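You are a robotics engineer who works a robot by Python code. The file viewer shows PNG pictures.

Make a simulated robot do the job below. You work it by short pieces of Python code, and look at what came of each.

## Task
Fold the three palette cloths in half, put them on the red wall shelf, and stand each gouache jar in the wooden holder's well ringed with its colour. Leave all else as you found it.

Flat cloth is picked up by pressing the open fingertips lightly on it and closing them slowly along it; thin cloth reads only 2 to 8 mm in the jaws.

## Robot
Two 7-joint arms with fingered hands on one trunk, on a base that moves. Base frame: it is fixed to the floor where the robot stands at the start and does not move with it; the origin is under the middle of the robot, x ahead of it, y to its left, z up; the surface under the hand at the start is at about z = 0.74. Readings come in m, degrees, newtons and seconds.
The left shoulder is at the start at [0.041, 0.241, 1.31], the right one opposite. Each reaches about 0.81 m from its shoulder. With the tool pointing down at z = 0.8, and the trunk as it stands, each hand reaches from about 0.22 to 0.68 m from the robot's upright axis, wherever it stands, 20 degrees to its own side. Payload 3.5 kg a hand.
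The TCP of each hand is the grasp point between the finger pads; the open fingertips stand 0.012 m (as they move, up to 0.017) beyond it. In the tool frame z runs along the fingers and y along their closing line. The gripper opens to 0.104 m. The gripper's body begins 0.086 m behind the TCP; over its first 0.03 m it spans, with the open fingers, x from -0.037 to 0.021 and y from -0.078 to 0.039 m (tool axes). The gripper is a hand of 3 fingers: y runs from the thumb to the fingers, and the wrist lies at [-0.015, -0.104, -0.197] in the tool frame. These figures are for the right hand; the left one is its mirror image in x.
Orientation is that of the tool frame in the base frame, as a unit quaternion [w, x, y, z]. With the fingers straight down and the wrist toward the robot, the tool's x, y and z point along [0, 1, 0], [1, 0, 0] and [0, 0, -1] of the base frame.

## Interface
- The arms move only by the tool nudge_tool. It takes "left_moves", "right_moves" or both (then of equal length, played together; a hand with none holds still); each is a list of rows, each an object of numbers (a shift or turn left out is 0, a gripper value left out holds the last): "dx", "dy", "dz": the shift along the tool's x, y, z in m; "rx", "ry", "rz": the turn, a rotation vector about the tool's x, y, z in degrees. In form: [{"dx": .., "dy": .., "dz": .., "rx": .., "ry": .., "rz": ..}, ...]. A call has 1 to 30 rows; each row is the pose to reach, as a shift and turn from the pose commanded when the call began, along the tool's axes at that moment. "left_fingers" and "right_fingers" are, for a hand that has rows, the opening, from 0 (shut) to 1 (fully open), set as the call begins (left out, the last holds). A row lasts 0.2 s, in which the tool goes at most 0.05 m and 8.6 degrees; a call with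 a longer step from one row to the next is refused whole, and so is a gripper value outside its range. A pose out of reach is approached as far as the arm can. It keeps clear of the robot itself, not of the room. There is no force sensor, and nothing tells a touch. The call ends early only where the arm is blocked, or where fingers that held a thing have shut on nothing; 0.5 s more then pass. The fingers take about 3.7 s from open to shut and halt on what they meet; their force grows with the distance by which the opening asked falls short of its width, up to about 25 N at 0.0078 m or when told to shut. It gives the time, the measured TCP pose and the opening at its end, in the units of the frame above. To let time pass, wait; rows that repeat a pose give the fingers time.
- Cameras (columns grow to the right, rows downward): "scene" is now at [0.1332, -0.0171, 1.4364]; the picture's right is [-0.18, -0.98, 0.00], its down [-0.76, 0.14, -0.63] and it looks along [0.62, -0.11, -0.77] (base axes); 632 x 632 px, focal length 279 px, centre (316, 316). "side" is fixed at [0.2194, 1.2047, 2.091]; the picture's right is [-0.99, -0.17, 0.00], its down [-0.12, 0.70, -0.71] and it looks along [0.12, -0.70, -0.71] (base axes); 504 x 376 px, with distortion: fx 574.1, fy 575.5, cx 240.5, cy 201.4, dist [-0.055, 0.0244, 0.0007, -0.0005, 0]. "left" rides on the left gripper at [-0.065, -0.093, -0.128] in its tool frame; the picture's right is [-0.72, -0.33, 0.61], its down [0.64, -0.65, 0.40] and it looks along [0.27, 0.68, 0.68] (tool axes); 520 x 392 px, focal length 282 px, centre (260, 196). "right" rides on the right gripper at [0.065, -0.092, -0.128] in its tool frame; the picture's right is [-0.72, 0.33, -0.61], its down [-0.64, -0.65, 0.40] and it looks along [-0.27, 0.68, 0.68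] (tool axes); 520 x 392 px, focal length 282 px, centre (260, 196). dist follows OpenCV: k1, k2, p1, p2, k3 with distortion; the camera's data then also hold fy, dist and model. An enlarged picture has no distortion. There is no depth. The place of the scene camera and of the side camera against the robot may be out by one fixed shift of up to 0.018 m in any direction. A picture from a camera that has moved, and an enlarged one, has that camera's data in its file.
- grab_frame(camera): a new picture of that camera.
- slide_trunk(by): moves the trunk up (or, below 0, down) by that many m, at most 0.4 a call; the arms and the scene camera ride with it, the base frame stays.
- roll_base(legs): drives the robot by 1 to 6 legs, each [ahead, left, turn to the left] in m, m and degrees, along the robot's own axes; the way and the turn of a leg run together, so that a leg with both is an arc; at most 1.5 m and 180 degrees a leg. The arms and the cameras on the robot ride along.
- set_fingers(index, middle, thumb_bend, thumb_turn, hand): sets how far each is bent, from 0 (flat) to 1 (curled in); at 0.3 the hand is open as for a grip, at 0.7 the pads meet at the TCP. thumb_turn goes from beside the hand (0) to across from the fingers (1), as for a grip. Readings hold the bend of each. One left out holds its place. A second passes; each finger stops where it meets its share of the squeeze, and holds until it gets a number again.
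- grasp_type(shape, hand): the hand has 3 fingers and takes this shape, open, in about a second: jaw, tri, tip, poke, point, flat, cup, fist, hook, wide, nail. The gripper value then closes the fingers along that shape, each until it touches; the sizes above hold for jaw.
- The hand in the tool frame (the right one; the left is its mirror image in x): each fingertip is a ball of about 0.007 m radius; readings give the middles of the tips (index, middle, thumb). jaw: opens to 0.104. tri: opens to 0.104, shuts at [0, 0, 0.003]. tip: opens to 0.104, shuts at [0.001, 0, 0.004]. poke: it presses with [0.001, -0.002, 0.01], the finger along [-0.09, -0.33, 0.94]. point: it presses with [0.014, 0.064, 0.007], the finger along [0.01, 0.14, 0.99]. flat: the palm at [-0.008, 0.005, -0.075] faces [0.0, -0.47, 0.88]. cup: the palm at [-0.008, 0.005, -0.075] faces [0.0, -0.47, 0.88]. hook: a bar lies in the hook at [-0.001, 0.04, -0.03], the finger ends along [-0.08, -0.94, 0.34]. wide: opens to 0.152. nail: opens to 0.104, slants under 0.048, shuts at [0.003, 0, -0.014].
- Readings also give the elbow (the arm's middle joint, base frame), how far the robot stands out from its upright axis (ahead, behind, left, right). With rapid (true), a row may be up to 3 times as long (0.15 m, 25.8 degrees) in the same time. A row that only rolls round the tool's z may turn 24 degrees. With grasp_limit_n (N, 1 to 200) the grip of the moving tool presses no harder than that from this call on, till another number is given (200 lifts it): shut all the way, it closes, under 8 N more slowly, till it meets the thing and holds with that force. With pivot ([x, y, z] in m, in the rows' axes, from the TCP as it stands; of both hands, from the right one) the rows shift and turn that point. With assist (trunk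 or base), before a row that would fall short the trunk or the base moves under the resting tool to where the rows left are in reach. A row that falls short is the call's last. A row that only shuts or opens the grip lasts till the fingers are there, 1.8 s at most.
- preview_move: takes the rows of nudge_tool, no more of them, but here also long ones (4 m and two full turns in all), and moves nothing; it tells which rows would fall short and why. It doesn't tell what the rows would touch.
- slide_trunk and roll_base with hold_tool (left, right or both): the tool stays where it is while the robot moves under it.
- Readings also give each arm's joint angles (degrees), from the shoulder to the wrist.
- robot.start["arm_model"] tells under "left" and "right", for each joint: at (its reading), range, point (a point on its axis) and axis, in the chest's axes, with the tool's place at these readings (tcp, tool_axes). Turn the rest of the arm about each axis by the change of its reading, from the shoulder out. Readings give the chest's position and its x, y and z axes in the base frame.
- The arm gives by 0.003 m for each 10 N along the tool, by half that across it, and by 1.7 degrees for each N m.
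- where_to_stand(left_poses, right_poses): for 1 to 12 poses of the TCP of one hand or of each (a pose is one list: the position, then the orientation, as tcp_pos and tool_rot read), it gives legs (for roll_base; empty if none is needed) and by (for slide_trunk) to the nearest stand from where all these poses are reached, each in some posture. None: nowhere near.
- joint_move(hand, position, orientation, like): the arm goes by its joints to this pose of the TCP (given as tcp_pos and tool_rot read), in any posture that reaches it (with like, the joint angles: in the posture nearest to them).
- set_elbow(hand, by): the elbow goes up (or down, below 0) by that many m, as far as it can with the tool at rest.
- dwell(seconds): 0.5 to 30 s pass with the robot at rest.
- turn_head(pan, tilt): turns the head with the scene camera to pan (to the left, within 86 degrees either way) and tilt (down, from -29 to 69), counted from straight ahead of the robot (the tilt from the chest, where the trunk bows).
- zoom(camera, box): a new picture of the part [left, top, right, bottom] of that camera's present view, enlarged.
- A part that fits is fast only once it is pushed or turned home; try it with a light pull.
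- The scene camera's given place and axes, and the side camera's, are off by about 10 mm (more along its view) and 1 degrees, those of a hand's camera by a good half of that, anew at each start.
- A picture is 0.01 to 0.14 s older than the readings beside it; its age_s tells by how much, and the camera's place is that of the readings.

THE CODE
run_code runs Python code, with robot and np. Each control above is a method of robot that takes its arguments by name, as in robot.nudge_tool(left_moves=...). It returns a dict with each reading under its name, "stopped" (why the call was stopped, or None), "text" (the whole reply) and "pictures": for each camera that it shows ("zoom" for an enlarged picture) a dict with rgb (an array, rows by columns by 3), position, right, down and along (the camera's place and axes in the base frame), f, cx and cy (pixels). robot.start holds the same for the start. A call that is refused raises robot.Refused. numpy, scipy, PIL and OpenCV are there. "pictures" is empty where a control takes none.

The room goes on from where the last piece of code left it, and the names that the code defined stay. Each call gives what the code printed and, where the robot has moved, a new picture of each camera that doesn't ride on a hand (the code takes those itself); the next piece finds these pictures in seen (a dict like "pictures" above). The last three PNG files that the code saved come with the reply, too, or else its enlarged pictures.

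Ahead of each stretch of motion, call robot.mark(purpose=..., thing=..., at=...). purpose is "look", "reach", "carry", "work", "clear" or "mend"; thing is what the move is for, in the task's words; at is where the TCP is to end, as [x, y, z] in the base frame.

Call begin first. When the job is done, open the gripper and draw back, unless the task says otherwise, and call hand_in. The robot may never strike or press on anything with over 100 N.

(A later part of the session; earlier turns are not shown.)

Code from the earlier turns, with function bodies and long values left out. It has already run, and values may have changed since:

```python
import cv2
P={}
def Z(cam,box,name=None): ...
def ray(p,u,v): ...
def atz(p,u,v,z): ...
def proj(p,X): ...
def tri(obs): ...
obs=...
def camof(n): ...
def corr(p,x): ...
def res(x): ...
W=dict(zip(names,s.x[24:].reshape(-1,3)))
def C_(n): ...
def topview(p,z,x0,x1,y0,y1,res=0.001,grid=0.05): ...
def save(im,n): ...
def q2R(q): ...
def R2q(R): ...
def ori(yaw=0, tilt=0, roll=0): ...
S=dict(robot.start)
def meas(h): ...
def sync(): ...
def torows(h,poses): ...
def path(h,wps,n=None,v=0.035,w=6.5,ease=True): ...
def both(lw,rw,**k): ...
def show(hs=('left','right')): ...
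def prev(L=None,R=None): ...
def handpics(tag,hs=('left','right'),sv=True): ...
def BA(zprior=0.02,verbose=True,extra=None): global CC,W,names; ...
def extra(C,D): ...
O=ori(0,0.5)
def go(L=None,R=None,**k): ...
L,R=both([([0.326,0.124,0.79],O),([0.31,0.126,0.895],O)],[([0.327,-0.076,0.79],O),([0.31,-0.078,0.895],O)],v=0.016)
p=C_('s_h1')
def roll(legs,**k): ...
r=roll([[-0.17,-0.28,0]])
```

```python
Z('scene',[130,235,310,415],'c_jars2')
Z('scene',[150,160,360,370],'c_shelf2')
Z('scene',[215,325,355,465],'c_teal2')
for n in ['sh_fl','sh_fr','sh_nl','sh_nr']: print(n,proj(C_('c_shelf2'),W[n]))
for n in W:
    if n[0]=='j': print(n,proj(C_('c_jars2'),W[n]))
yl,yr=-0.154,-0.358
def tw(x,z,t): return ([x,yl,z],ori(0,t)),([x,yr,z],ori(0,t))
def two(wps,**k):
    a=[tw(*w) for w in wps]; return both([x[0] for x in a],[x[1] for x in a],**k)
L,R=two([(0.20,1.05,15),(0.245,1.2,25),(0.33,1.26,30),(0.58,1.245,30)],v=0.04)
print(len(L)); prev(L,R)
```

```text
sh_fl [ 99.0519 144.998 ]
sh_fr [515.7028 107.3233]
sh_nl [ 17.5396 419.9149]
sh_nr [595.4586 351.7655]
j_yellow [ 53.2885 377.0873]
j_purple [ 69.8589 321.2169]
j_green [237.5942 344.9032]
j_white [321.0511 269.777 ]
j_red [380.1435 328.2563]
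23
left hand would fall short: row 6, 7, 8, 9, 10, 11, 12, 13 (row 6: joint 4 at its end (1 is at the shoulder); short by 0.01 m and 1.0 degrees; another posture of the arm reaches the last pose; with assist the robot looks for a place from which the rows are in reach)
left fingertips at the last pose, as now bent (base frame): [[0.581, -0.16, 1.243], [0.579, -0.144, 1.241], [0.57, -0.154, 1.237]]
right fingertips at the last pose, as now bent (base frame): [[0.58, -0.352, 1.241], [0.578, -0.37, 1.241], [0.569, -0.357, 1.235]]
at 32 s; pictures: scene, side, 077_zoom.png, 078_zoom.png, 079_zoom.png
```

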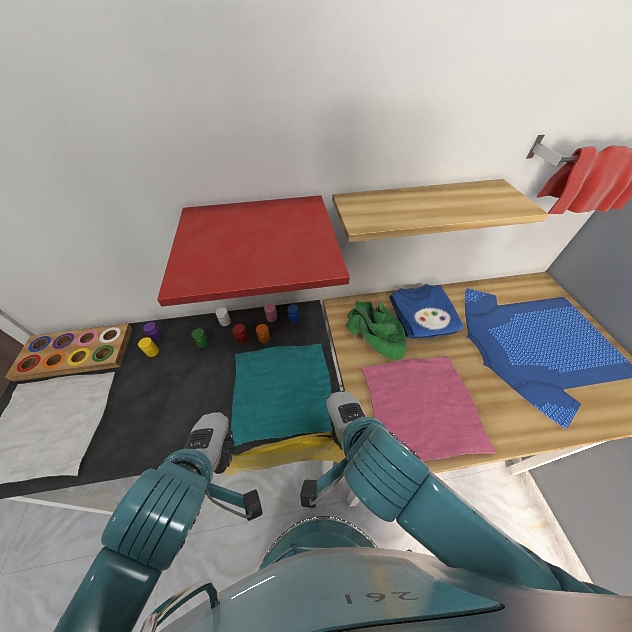

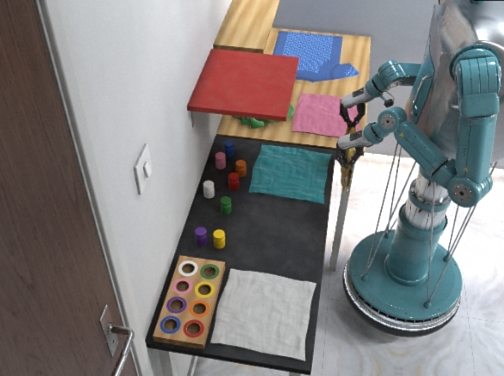

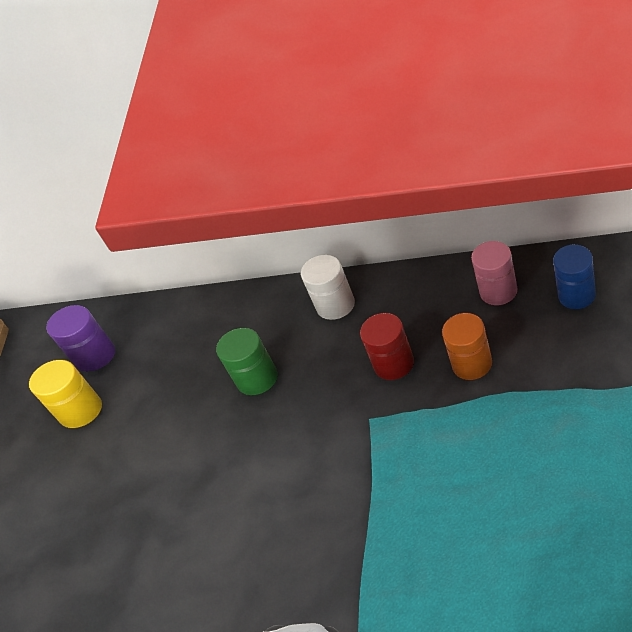

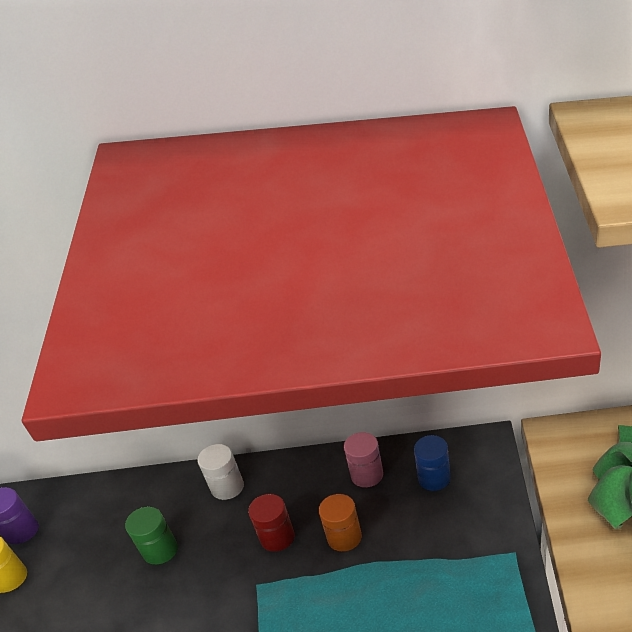

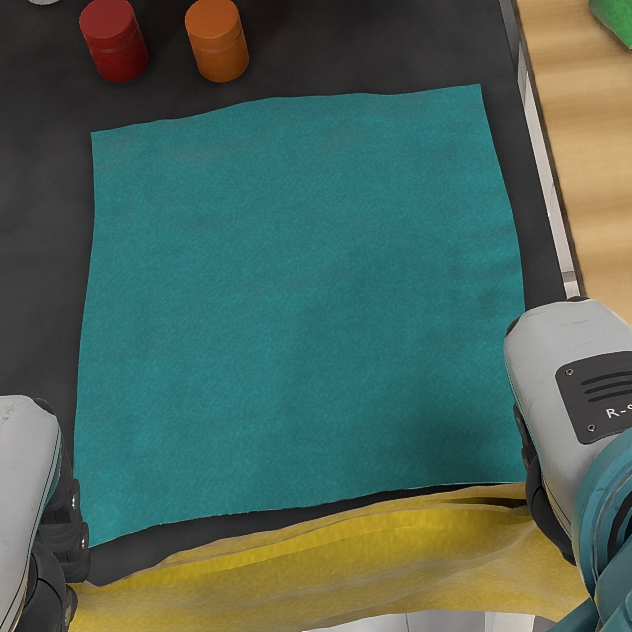

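```python
obs['j_yellow']+=[('c_jars2',53,378.5)];obs['j_purple']+=[('c_jars2',70,323.5)];obs['j_green']+=[('c_jars2',239.5,346)];obs['j_white']+=[('c_jars2',322,271.5)];obs['j_red']+=[('c_jars2',382.3,330.3)]
obs['j_orange']=[('c_jars2',464.5,330.5),('s_jars',267.7,102.5)]
obs['j_pink']=[('c_jars2',492.3,255.7),('s_jars',212.3,82)]
obs['j_blue']=[('c_jars2',573.7,259),('s_jars',236,49)]
obs['sh_fl']+=[('c_shelf2',98.5,144)];obs['sh_fr']+=[('c_shelf2',516,106.5)];obs['sh_nl']+=[('c_shelf2',22,420.5)];obs['sh_nr']+=[('c_shelf2',600.5,352)]
obs['t_fl']+=[('c_teal2',91,132)];obs['t_fr']+=[('c_teal2',480,84)]
BA(extra=extra,verbose=False)
for n in W:
    if n[0] in 'js' or n[:2]=='t_': print(n,W[n])
for wps in [[(0.23,0.99,5),(0.27,1.12,10),(0.285,1.23,15),(0.38,1.26,25),(0.58,1.245,30)],
            [(0.23,0.99,0),(0.265,1.12,0),(0.285,1.23,10),(0.38,1.26,20),(0.58,1.245,30)]]:
    L,R=two(wps,v=0.04); print(len(L)); prev(L,R)
```

```text
cost 32.902215889909705
scene [-0.0056 -0.0101  0.0172] [ 0.1625 -0.8029  0.1942] [0.0015 0.0022 0.0018]
side [-0.0089  0.0042  0.0052] [-0.3094 -0.2263 -0.0285] [0.0059 0.0043 0.0036]
left [-0.0054 -0.006   0.0035] [ 0.4437 -0.1209 -0.1165] [0.0009 0.0011 0.0017]
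right [ 0.0009 -0.0002  0.0013] [-0.246  -0.5337  0.0076] [0.001  0.001  0.0018]
t_fl [ 0.4396 -0.139   0.7469]
t_fr [ 0.4319 -0.3887  0.747 ]
j_yellow [0.4909 0.097  0.7929]
j_purple [0.5469 0.0955 0.7931]
j_green [ 0.4975 -0.0447  0.7929]
j_white [ 0.5671 -0.1075  0.7929]
j_red [ 0.4937 -0.1587  0.7929]
sh_fl [ 0.6167 -0.1017  1.1016]
sh_fr [ 0.6125 -0.4214  1.1015]
sh_nl [ 0.3287 -0.0983  1.1014]
sh_nr [ 0.3247 -0.4175  1.1014]
j_orange [ 0.4807 -0.2257  0.793 ]
j_pink [ 0.5576 -0.2532  0.793 ]
j_blue [ 0.5407 -0.3224  0.793 ]
23
every row is in reach
left fingertips at the last pose, as now bent (base frame): [[0.581, -0.16, 1.243], [0.579, -0.144, 1.241], [0.57, -0.154, 1.237]]
right fingertips at the last pose, as now bent (base frame): [[0.58, -0.352, 1.241], [0.578, -0.37, 1.241], [0.569, -0.357, 1.235]]
23
every row is in reach
left fingertips at the last pose, as now bent (base frame): [[0.581, -0.16, 1.243], [0.579, -0.144, 1.241], [0.57, -0.154, 1.237]]
right fingertips at the last pose, as now bent (base frame): [[0.58, -0.352, 1.241], [0.578, -0.37, 1.241], [0.569, -0.357, 1.235]]
at 32 s; pictures: scene, side
```

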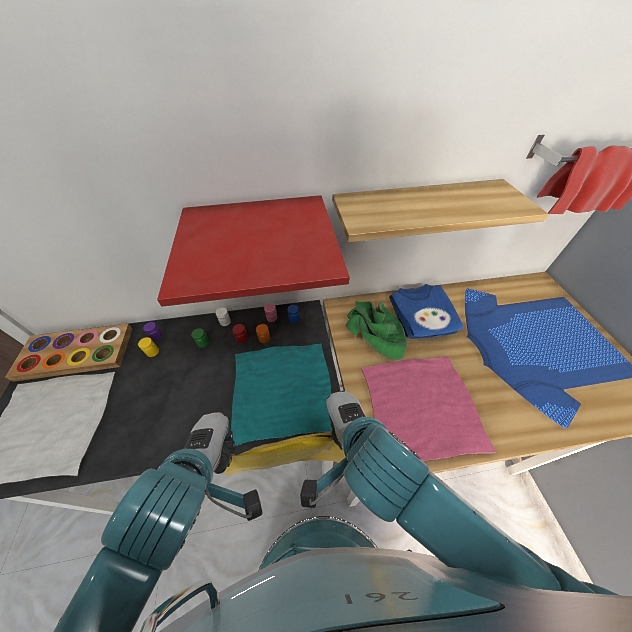

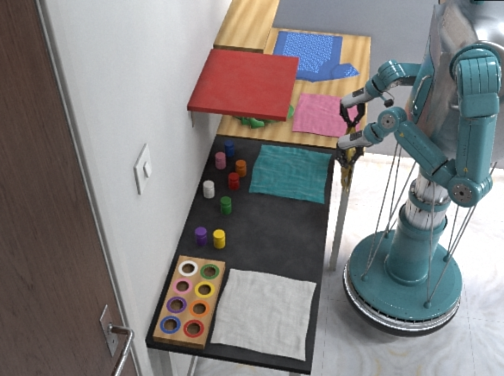

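```python
yl,yr=-0.157,-0.361
L,R=two([(0.23,0.99,5),(0.267,1.12,10),(0.283,1.23,15),(0.38,1.26,25),(0.585,1.24,30)],n=30,v=0.04)
go(L,R)
handpics('11')
```

```text
t 40.4 stopped None base [-0.1739, -0.2896, 0.1] chest [-0.1512, -0.2903, 1.3133]
left [ 0.5845 -0.1573  1.2404] err [-0.0005 -0.0003  0.0004] [-0.1  -0.1   0.06] gap 0.0 bend [0.71, 0.73, 0.65, 1.0] 
   tips [[-0.0054, 0.0001, 0.0027], [0.01, -0.0032, 0.0024], [0.0002, -0.0122, 0.0014]] elbow [0.166, -0.003, 1.28] q [84.2, 13.5, -58.3, 57.2, 23.2, -55.2, 43.8]
right [ 0.5849 -0.3616  1.2399] err [-0.0001 -0.0006 -0.0001] [-0.19  0.08 -0.22] gap 0.0 bend [0.71, 0.73, 0.63, 1.0] 
   tips [[0.0053, -0.0025, 0.0021], [-0.0117, -0.0036, 0.002], [0.0007, -0.0153, 0.0029]] elbow [0.171, -0.541, 1.332] q [96.8, 7.4, -86.2, 49.4, 36.1, -50.3, 60.6]
at 41 s; pictures: scene, side, left11.png, right11.png
```

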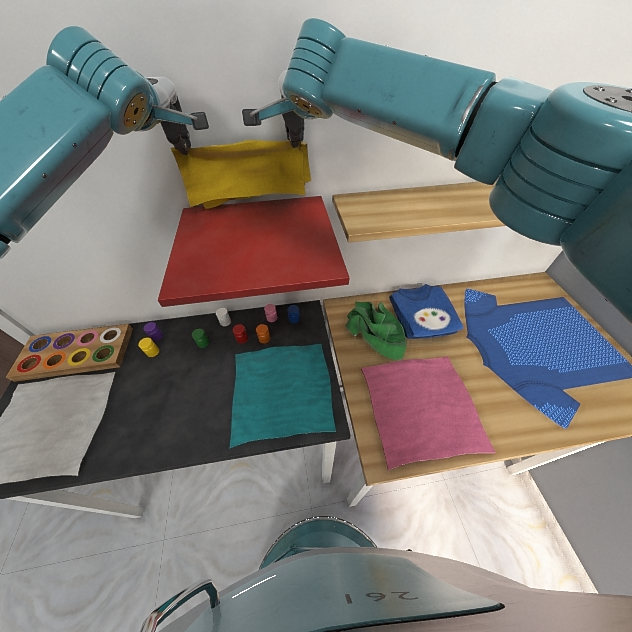

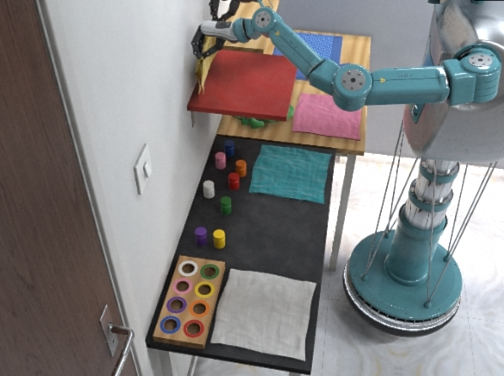

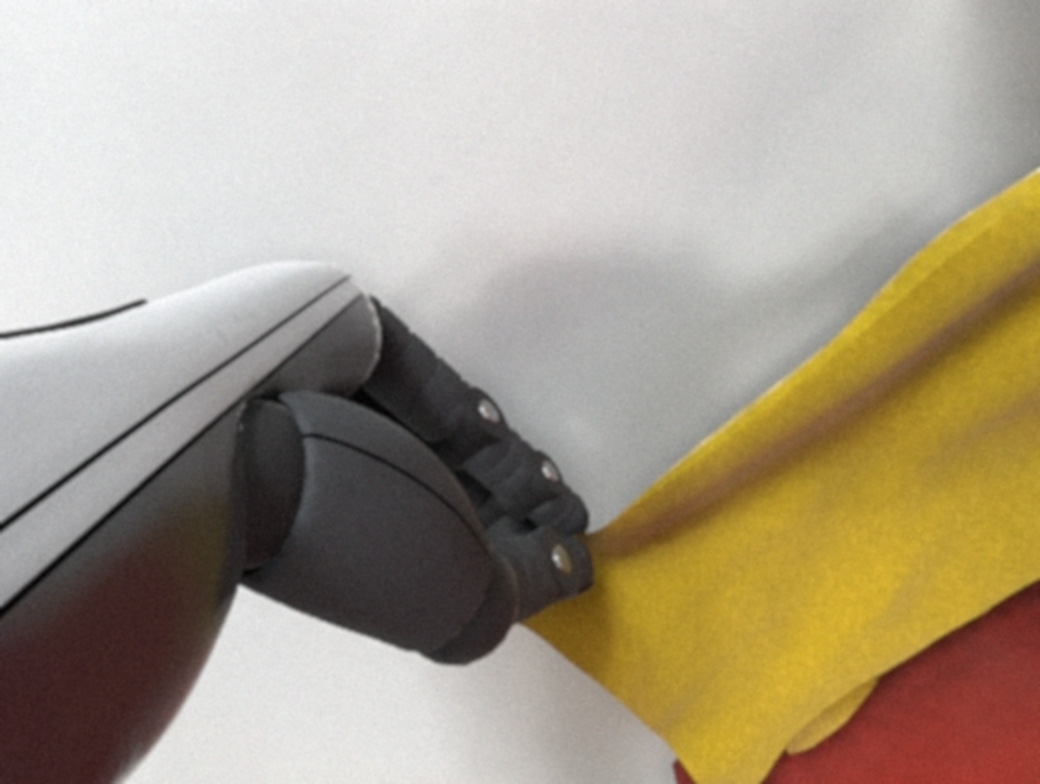

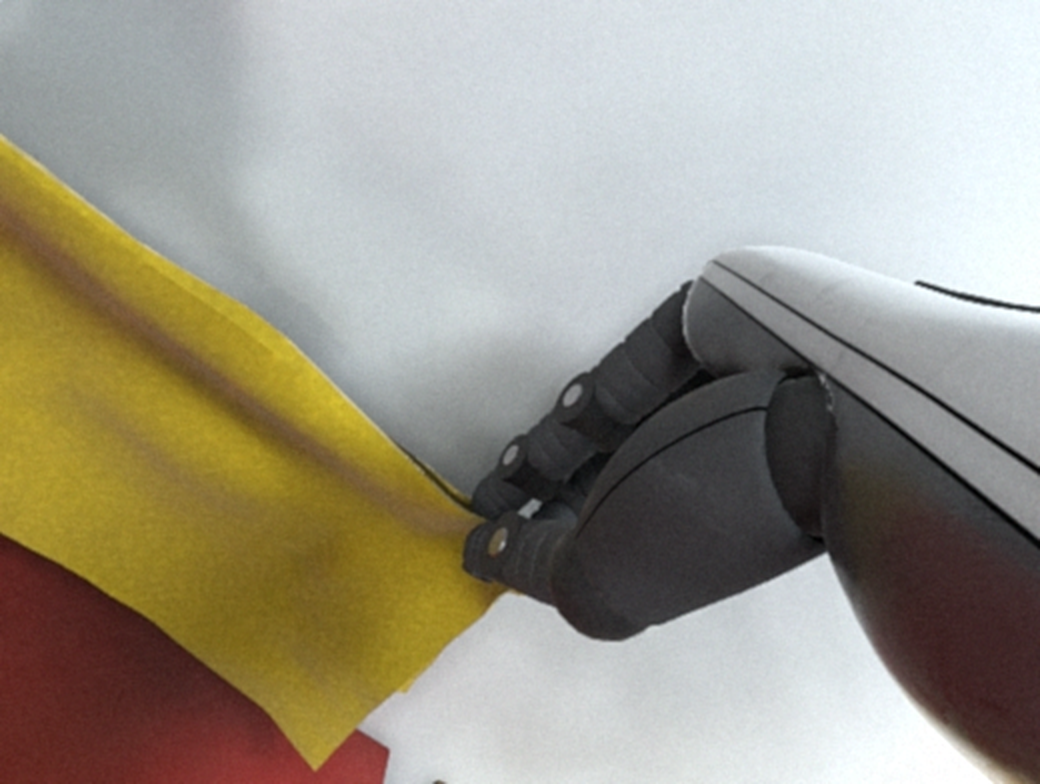

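```python
Z('scene',[160,100,330,270],'c_hang')
Z('side',[170,20,270,120],'s_hang')
p=C_('c_hang')
for z in (1.10,1.12,1.14): print(z,proj(p,[0.58,-0.14,z]),proj(p,[0.58,-0.38,z]))
L,R=two([(0.565,1.212,30),(0.51,1.165,30),(0.445,1.117,28)],v=0.012); print(len(L)); prev(L,R)
```

```text
1.1 [145.2744 431.5194] [544.0339 391.6501]
1.12 [133.69   400.0556] [542.7165 360.3735]
1.14 [121.4965 366.9371] [541.3325 327.5149]
21
every row is in reach
left fingertips at the last pose, as now bent (base frame): [[0.446, -0.163, 1.114], [0.444, -0.147, 1.113], [0.435, -0.157, 1.11]]
right fingertips at the last pose, as now bent (base frame): [[0.445, -0.355, 1.113], [0.443, -0.373, 1.113], [0.433, -0.36, 1.107]]
at 41 s; pictures: scene, side, 089_zoom.png, 090_zoom.png
```

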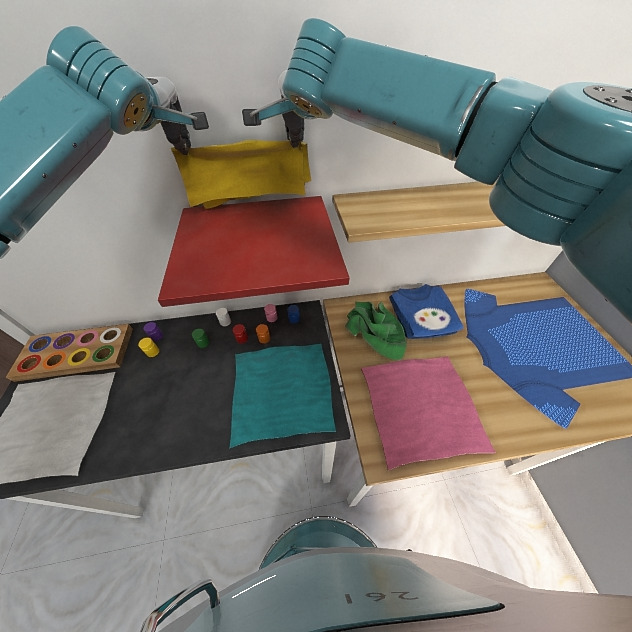

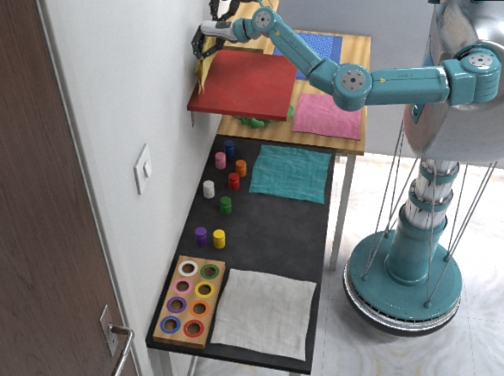

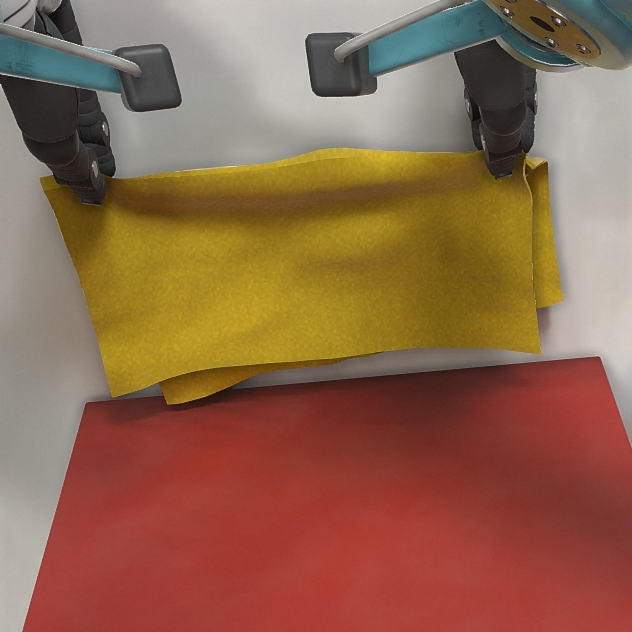

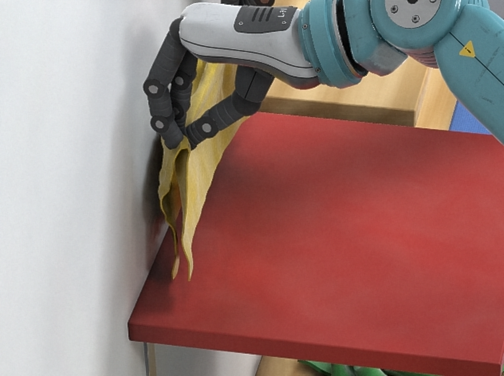

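```python
L,R=two([(0.573,1.222,30),(0.512,1.170,30),(0.447,1.122,30)],v=0.012)
go(L,R)
Z('scene',[160,150,340,330],'c_lay')
save(topview(C_('c_lay'),1.105,0.30,0.63,-0.45,-0.07,0.0005),'top_s')
Z('side',[180,35,300,125],'s_lay')
handpics('12')
```

```text
t 45.4 stopped None base [-0.1739, -0.2896, 0.1] chest [-0.151, -0.2903, 1.3118]
left [ 0.4465 -0.1571  1.1222] err [-0.0005 -0.0001  0.0002] [-0.16  0.   -0.04] gap 0.0 bend [0.71, 0.73, 0.65, 1.0] 
   tips [[-0.0054, 0.0001, 0.0027], [0.01, -0.0032, 0.0024], [0.0002, -0.0122, 0.0014]] elbow [0.107, 0.087, 1.182] q [62.2, 31.5, -62.6, 103.2, 6.8, -71.4, 64.6]
right [ 0.447  -0.3615  1.1217] err [ 0.     -0.0005 -0.0003] [-0.19  0.08 -0.22] gap 0.0 bend [0.72, 0.73, 0.64, 1.0] 
   tips [[0.0053, -0.0025, 0.0021], [-0.0117, -0.0036, 0.002], [0.0007, -0.0153, 0.0029]] elbow [0.152, -0.633, 1.27] q [85.3, 25.2, -92.8, 98.0, 14.5, -73.0, 88.2]
at 46 s; pictures: scene, side, top_s.png, left12.png, right12.png
```

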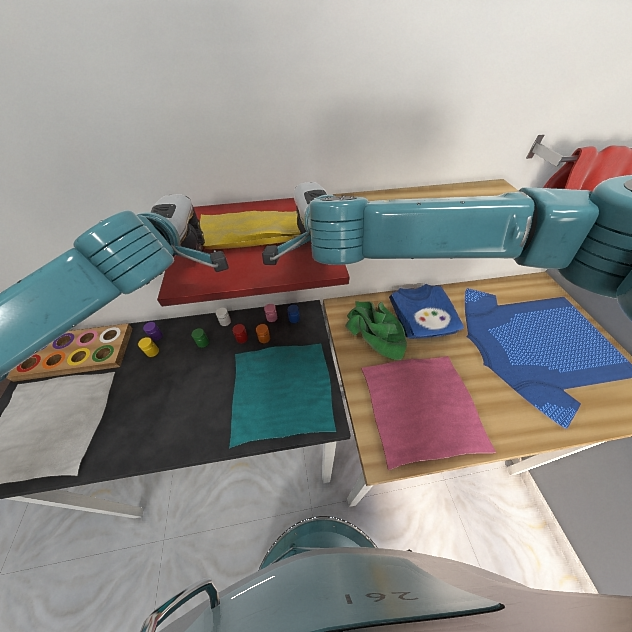

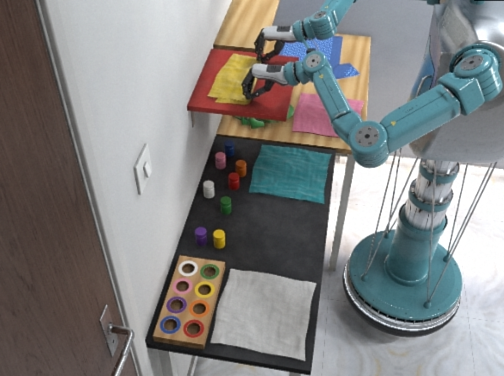

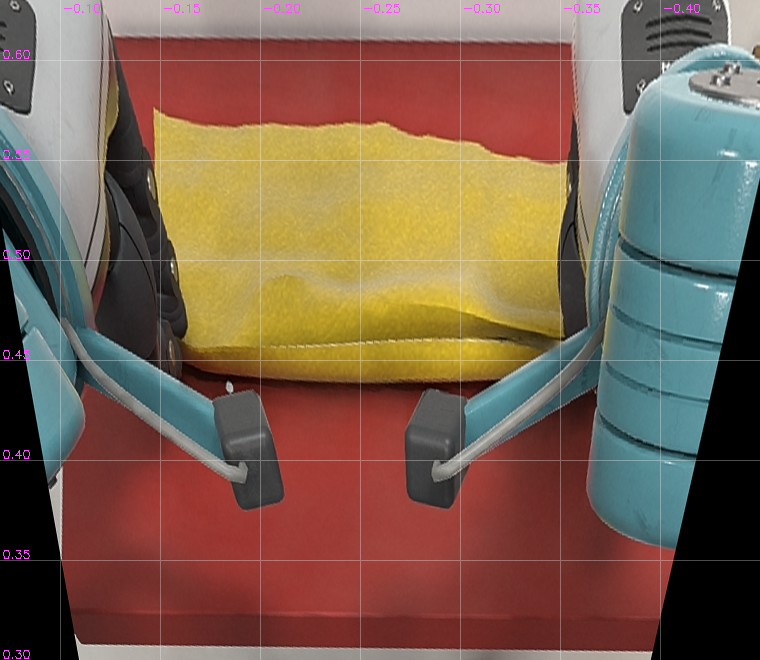

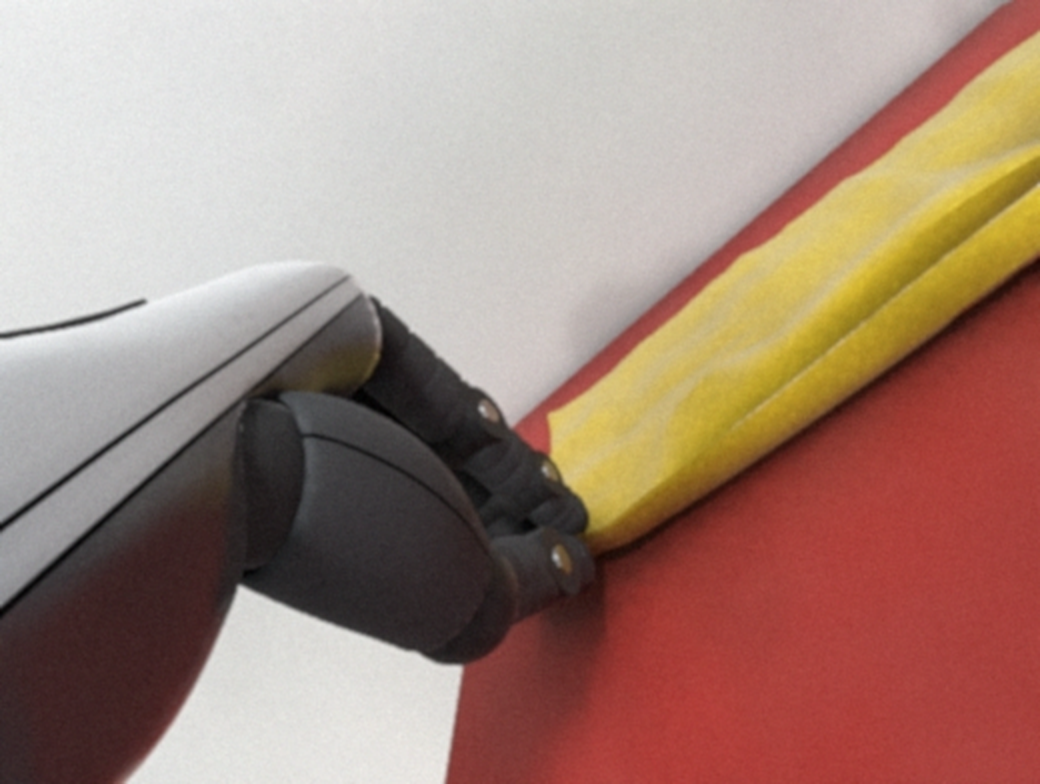

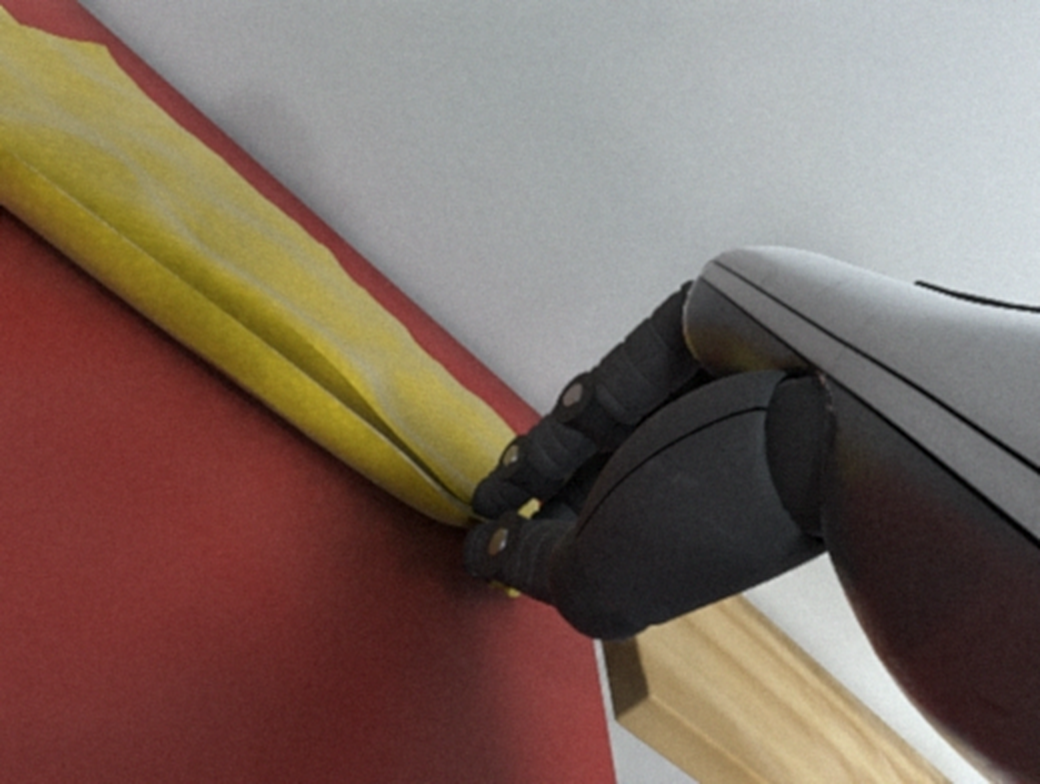

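```python
robot.mark(purpose='clear',thing='yellow palette cloth on the red wall shelf',at=[0.28,-0.15,1.14])
L1,R1=two([(0.444,1.127,30)],n=4,ease=False)
go(L1,R1,lf=0.22,rf=0.22,quiet=True)
L,R=two([(0.425,1.15,28),(0.35,1.155,20),(0.275,1.13,10)],v=0.025)
go(L,R)
Z('scene',[160,150,340,330],'c_lay')
save(topview(C_('c_lay'),1.105,0.30,0.63,-0.45,-0.07,0.0005),'top_s')
p=Z('side',[185,40,285,115],'s_lay'); save(p['rgb'],'sl')
save(topview(C_('s_lay'),1.105,0.30,0.63,-0.45,-0.07,0.0005),'top_s2')
```

```text
t 49.3 stopped None base [-0.1739, -0.2896, 0.1] chest [-0.1508, -0.2904, 1.3121]
left [ 0.2748 -0.1575  1.1297] err [-0.0002 -0.0005 -0.0003] [ 0.18 -0.23 -0.15] gap 0.0246 bend [0.61, 0.61, 0.61, 1.0] 
   tips [[-0.0059, 0.019, 0.0042], [0.0118, 0.0189, 0.0041], [0.0, -0.0199, 0.0032]] elbow [0.096, 0.108, 1.188] q [61.5, 35.9, -57.0, 133.2, 29.4, -105.4, 68.3]
right [ 0.2747 -0.3612  1.1298] err [-0.0003 -0.0002 -0.0002] [-0.16 -0.07 -0.01] gap 0.0228 bend [0.61, 0.61, 0.61, 1.0] 
   tips [[0.0065, 0.0185, 0.0034], [-0.0105, 0.0179, 0.0044], [-0.0003, -0.0198, 0.0035]] elbow [0.145, -0.655, 1.294] q [89.5, 29.7, -87.2, 127.3, 40.8, -97.5, 93.0]
at 49 s; pictures: scene, side, top_s.png, sl.png, top_s2.png
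```

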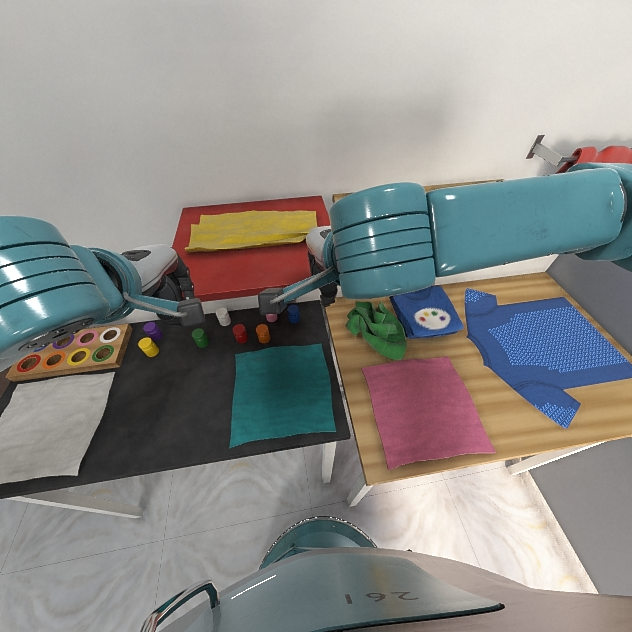

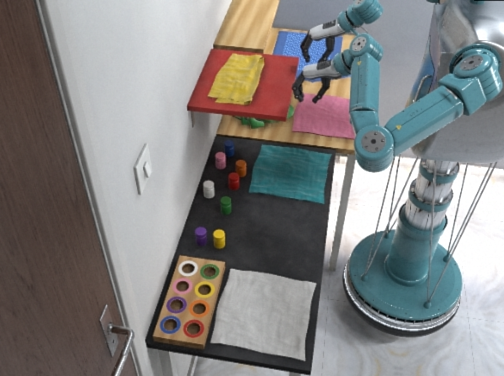

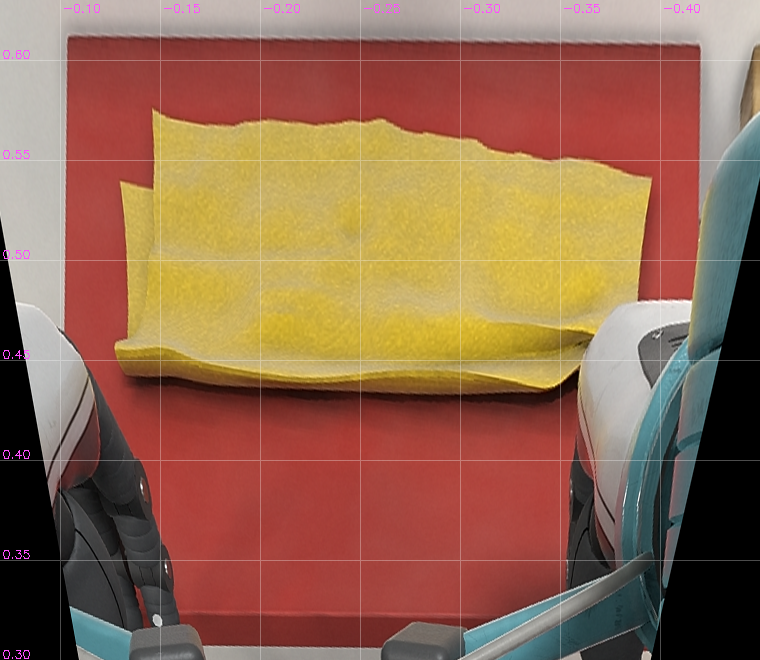

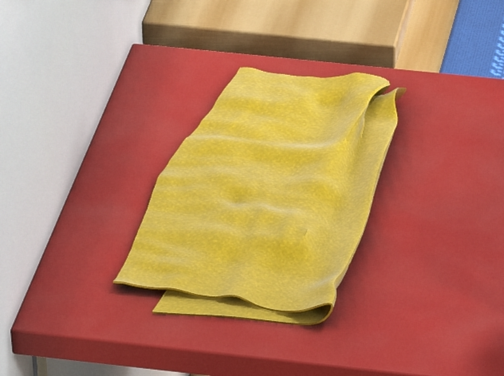

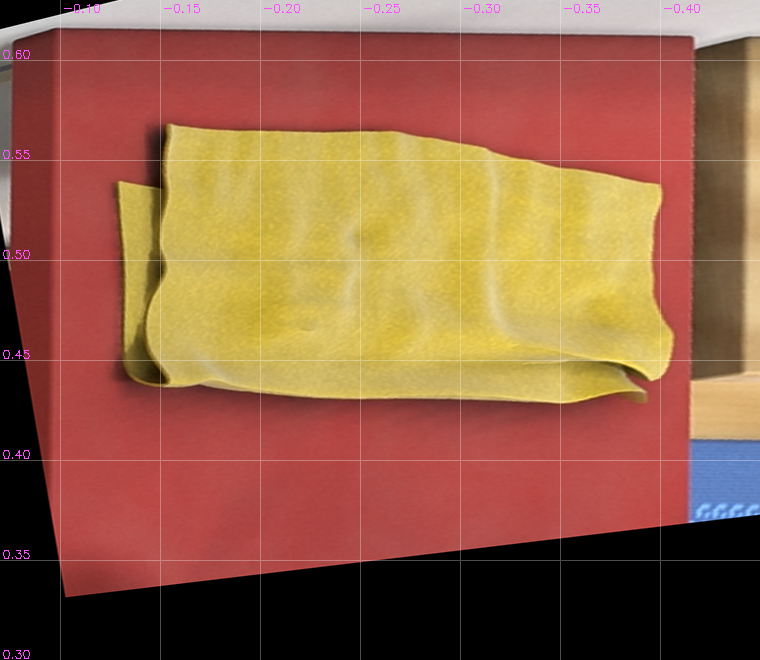

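```python
handpics('13',sv=False)
p=Z('left',[190,20,520,270],'left13z'); save(cv2.resize(p['rgb'],None,fx=2,fy=2,interpolation=cv2.INTER_CUBIC),'zl')
p=Z('right',[20,20,350,270],'right13z'); save(cv2.resize(p['rgb'],None,fx=2,fy=2,interpolation=cv2.INTER_CUBIC),'zr')
p=Z('side',[198,48,282,111],'s_lay'); save(cv2.resize(p['rgb'],None,fx=2,fy=2,interpolation=cv2.INTER_CUBIC),'sl')
```

```text
at 49 s; pictures: zl.png, zr.png, sl.png
```

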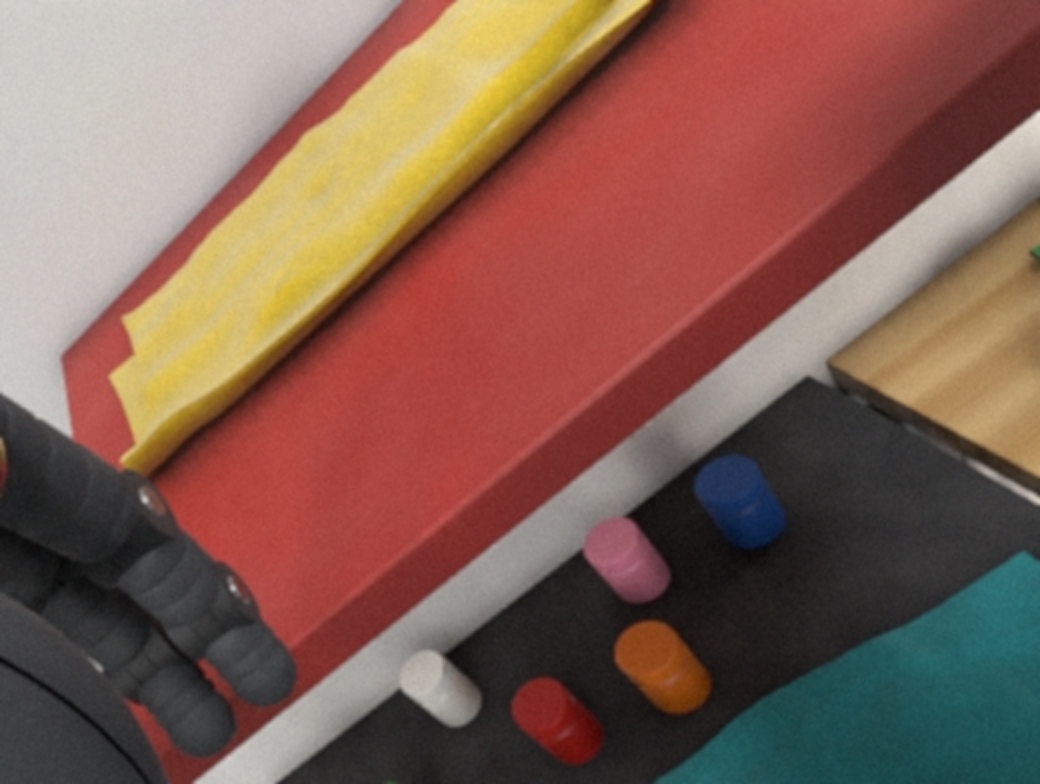

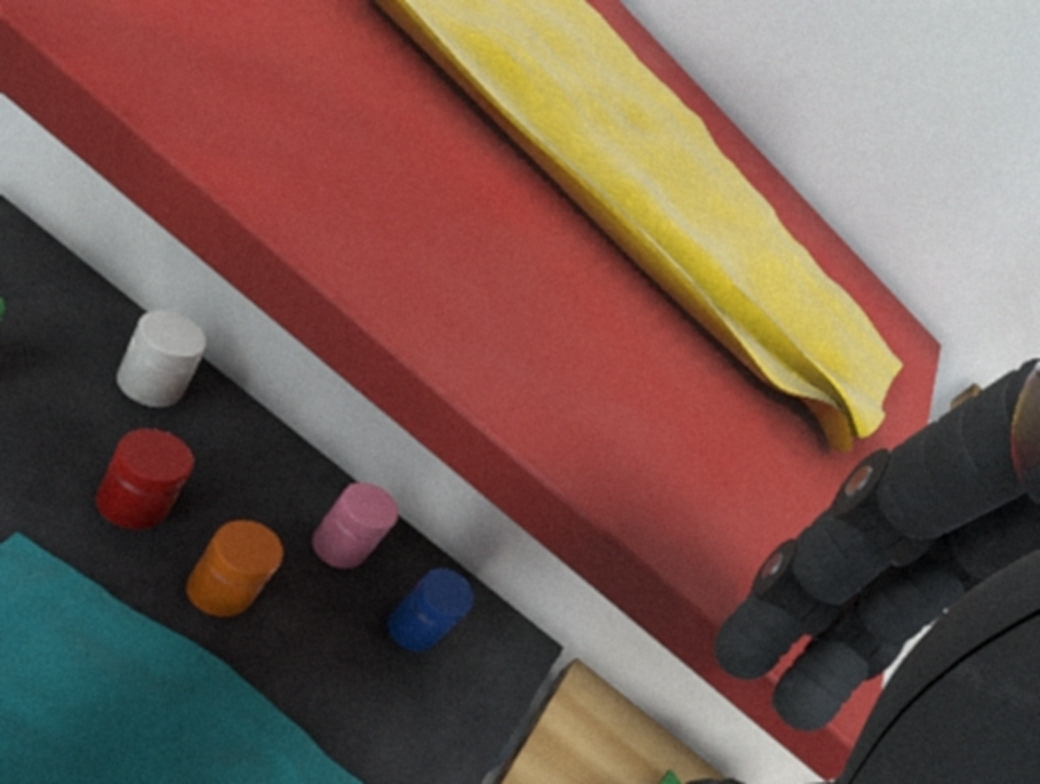

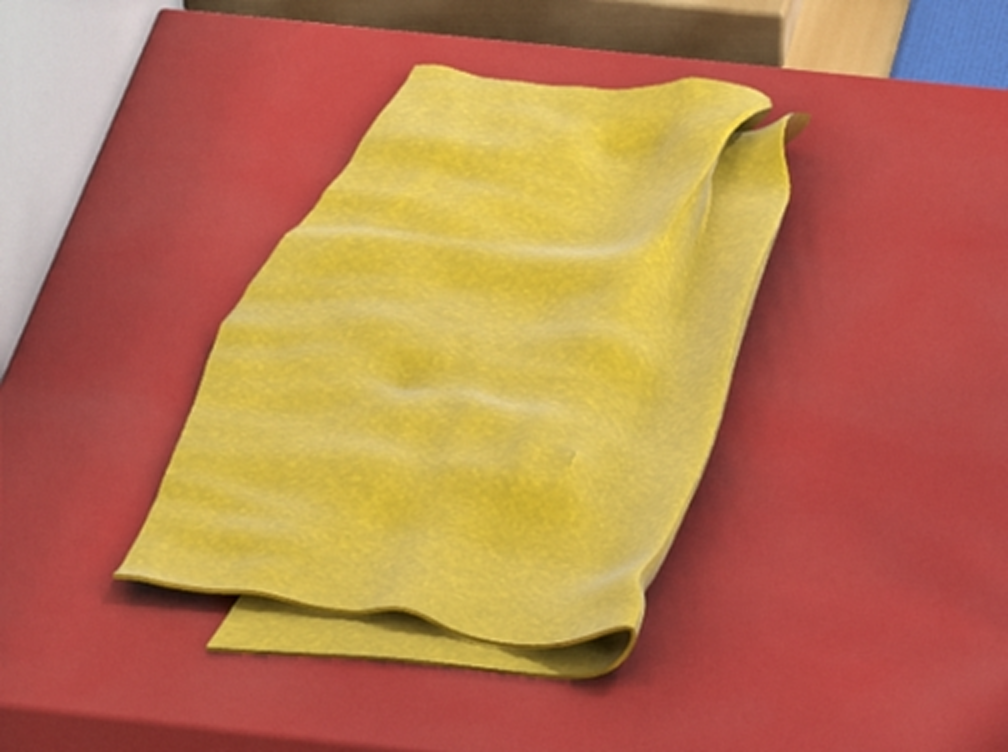

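```python
robot.mark(purpose='mend',thing='yellow palette cloth: line up the top layer',at=[0.505,-0.178,1.114])
L=path('left',[([0.36,-0.165,1.155],ori(0,6)),([0.48,-0.178,1.15],ori(0,1)),([0.505,-0.178,1.13],ori(0,0.5)),([0.505,-0.178,1.116],ori(0,0.5))],v=0.03)
prev(L)
go(L)
Z('side',[198,48,282,111],'s_lay')
```

```text
every row is in reach
left fingertips at the last pose, as now bent (base frame): [[0.524, -0.184, 1.112], [0.524, -0.167, 1.112], [0.485, -0.178, 1.113]]
t 52.1 stopped None base [-0.1739, -0.2896, 0.1] chest [-0.151, -0.2903, 1.3127]
left [ 0.505  -0.1779  1.1155] err [ 0.      0.0001 -0.0005] [ 0.24  0.09 -0.16] gap 0.0246 bend [0.61, 0.61, 0.61, 1.0] 
   tips [[-0.0059, 0.019, 0.0042], [0.0118, 0.0189, 0.0041], [0.0, -0.0199, 0.0032]] elbow [0.164, -0.023, 1.251] q [78.7, 9.4, -55.7, 54.3, 36.9, -75.0, 35.6]
at 52 s; pictures: scene, side, 111_zoom.png
```

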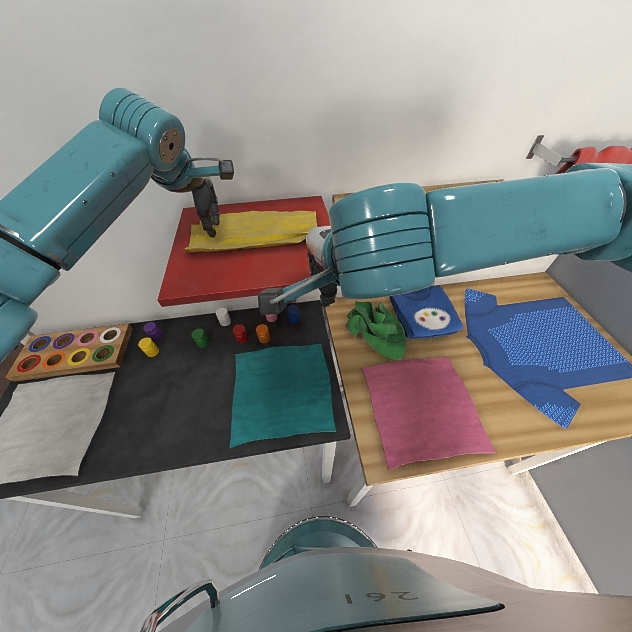

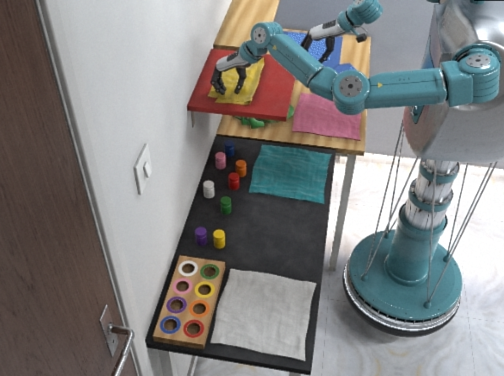

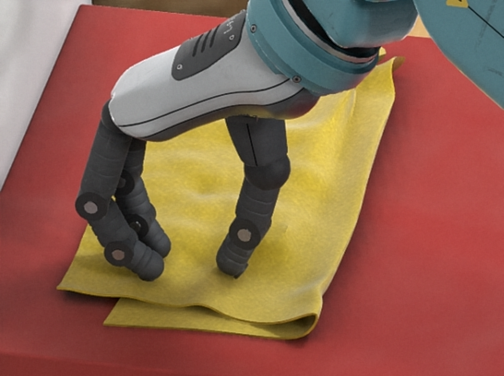

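```python
O=ori(0,0.5)
L=path('left',[([0.5045,-0.178,1.1135],O),([0.490,-0.172,1.1135],O)],n=6,v=0.004)
go(L)
Z('side',[198,48,282,111],'s_lay')
```

```text
t 53.6 stopped None base [-0.1739, -0.2896, 0.1] chest [-0.1509, -0.2903, 1.3118]
left [ 0.4902 -0.1721  1.114 ] err [ 0.0002 -0.0001  0.0005] [ 0.16  0.01 -0.16] gap 0.0246 bend [0.61, 0.61, 0.61, 1.0] 
   tips [[-0.0059, 0.019, 0.0042], [0.0118, 0.0189, 0.0041], [0.0, -0.0199, 0.0032]] elbow [0.16, -0.003, 1.244] q [77.4, 13.4, -57.4, 62.2, 38.1, -77.4, 38.9]
at 54 s; pictures: scene, side, 114_zoom.png
```

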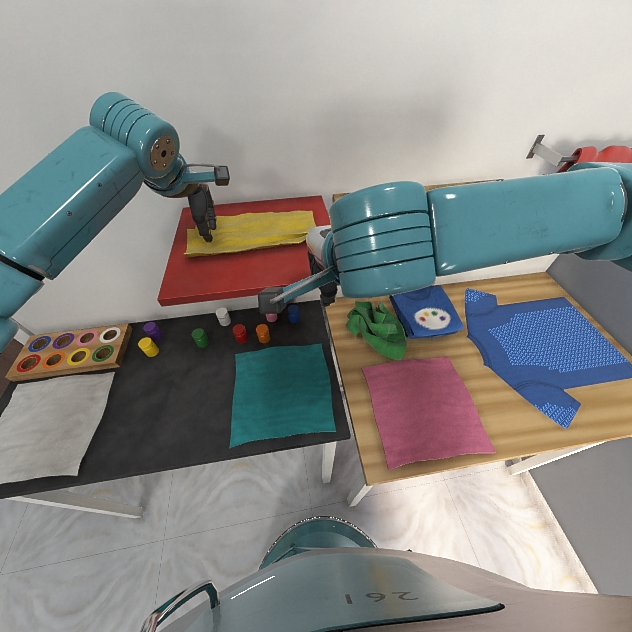

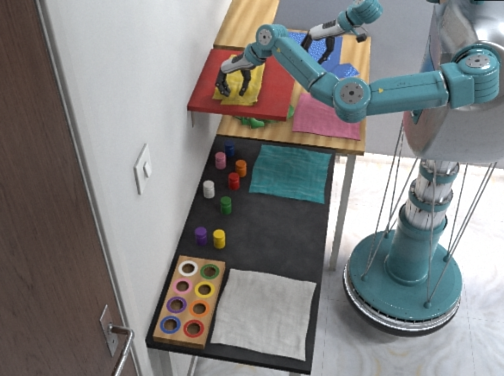

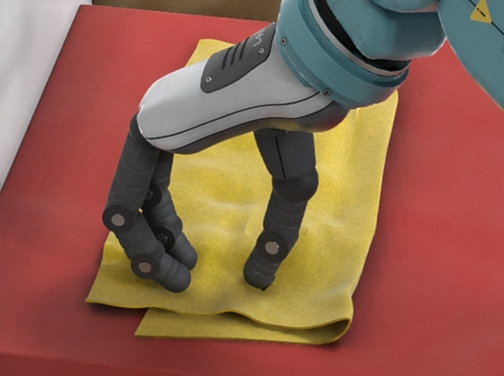

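```python
save(topview(C_('s_lay'),1.103,0.38,0.62,-0.30,-0.07,0.0004,grid=0.02),'top_s2')
Z('scene',[170,190,270,290],'c_lay')
save(topview(C_('c_lay'),1.103,0.38,0.62,-0.30,-0.07,0.0004,grid=0.02),'top_s')
print('apex',tri([(C_('s_lay'),352,318),(C_('c_lay'),95,392)]))
save(P['c_lay']['rgb'],'cl')
```

```text
apex (array([ 0.4196, -0.1368,  1.1193]), [0.0027, 0.0027])
at 54 s; pictures: top_s2.png, top_s.png, cl.png
```

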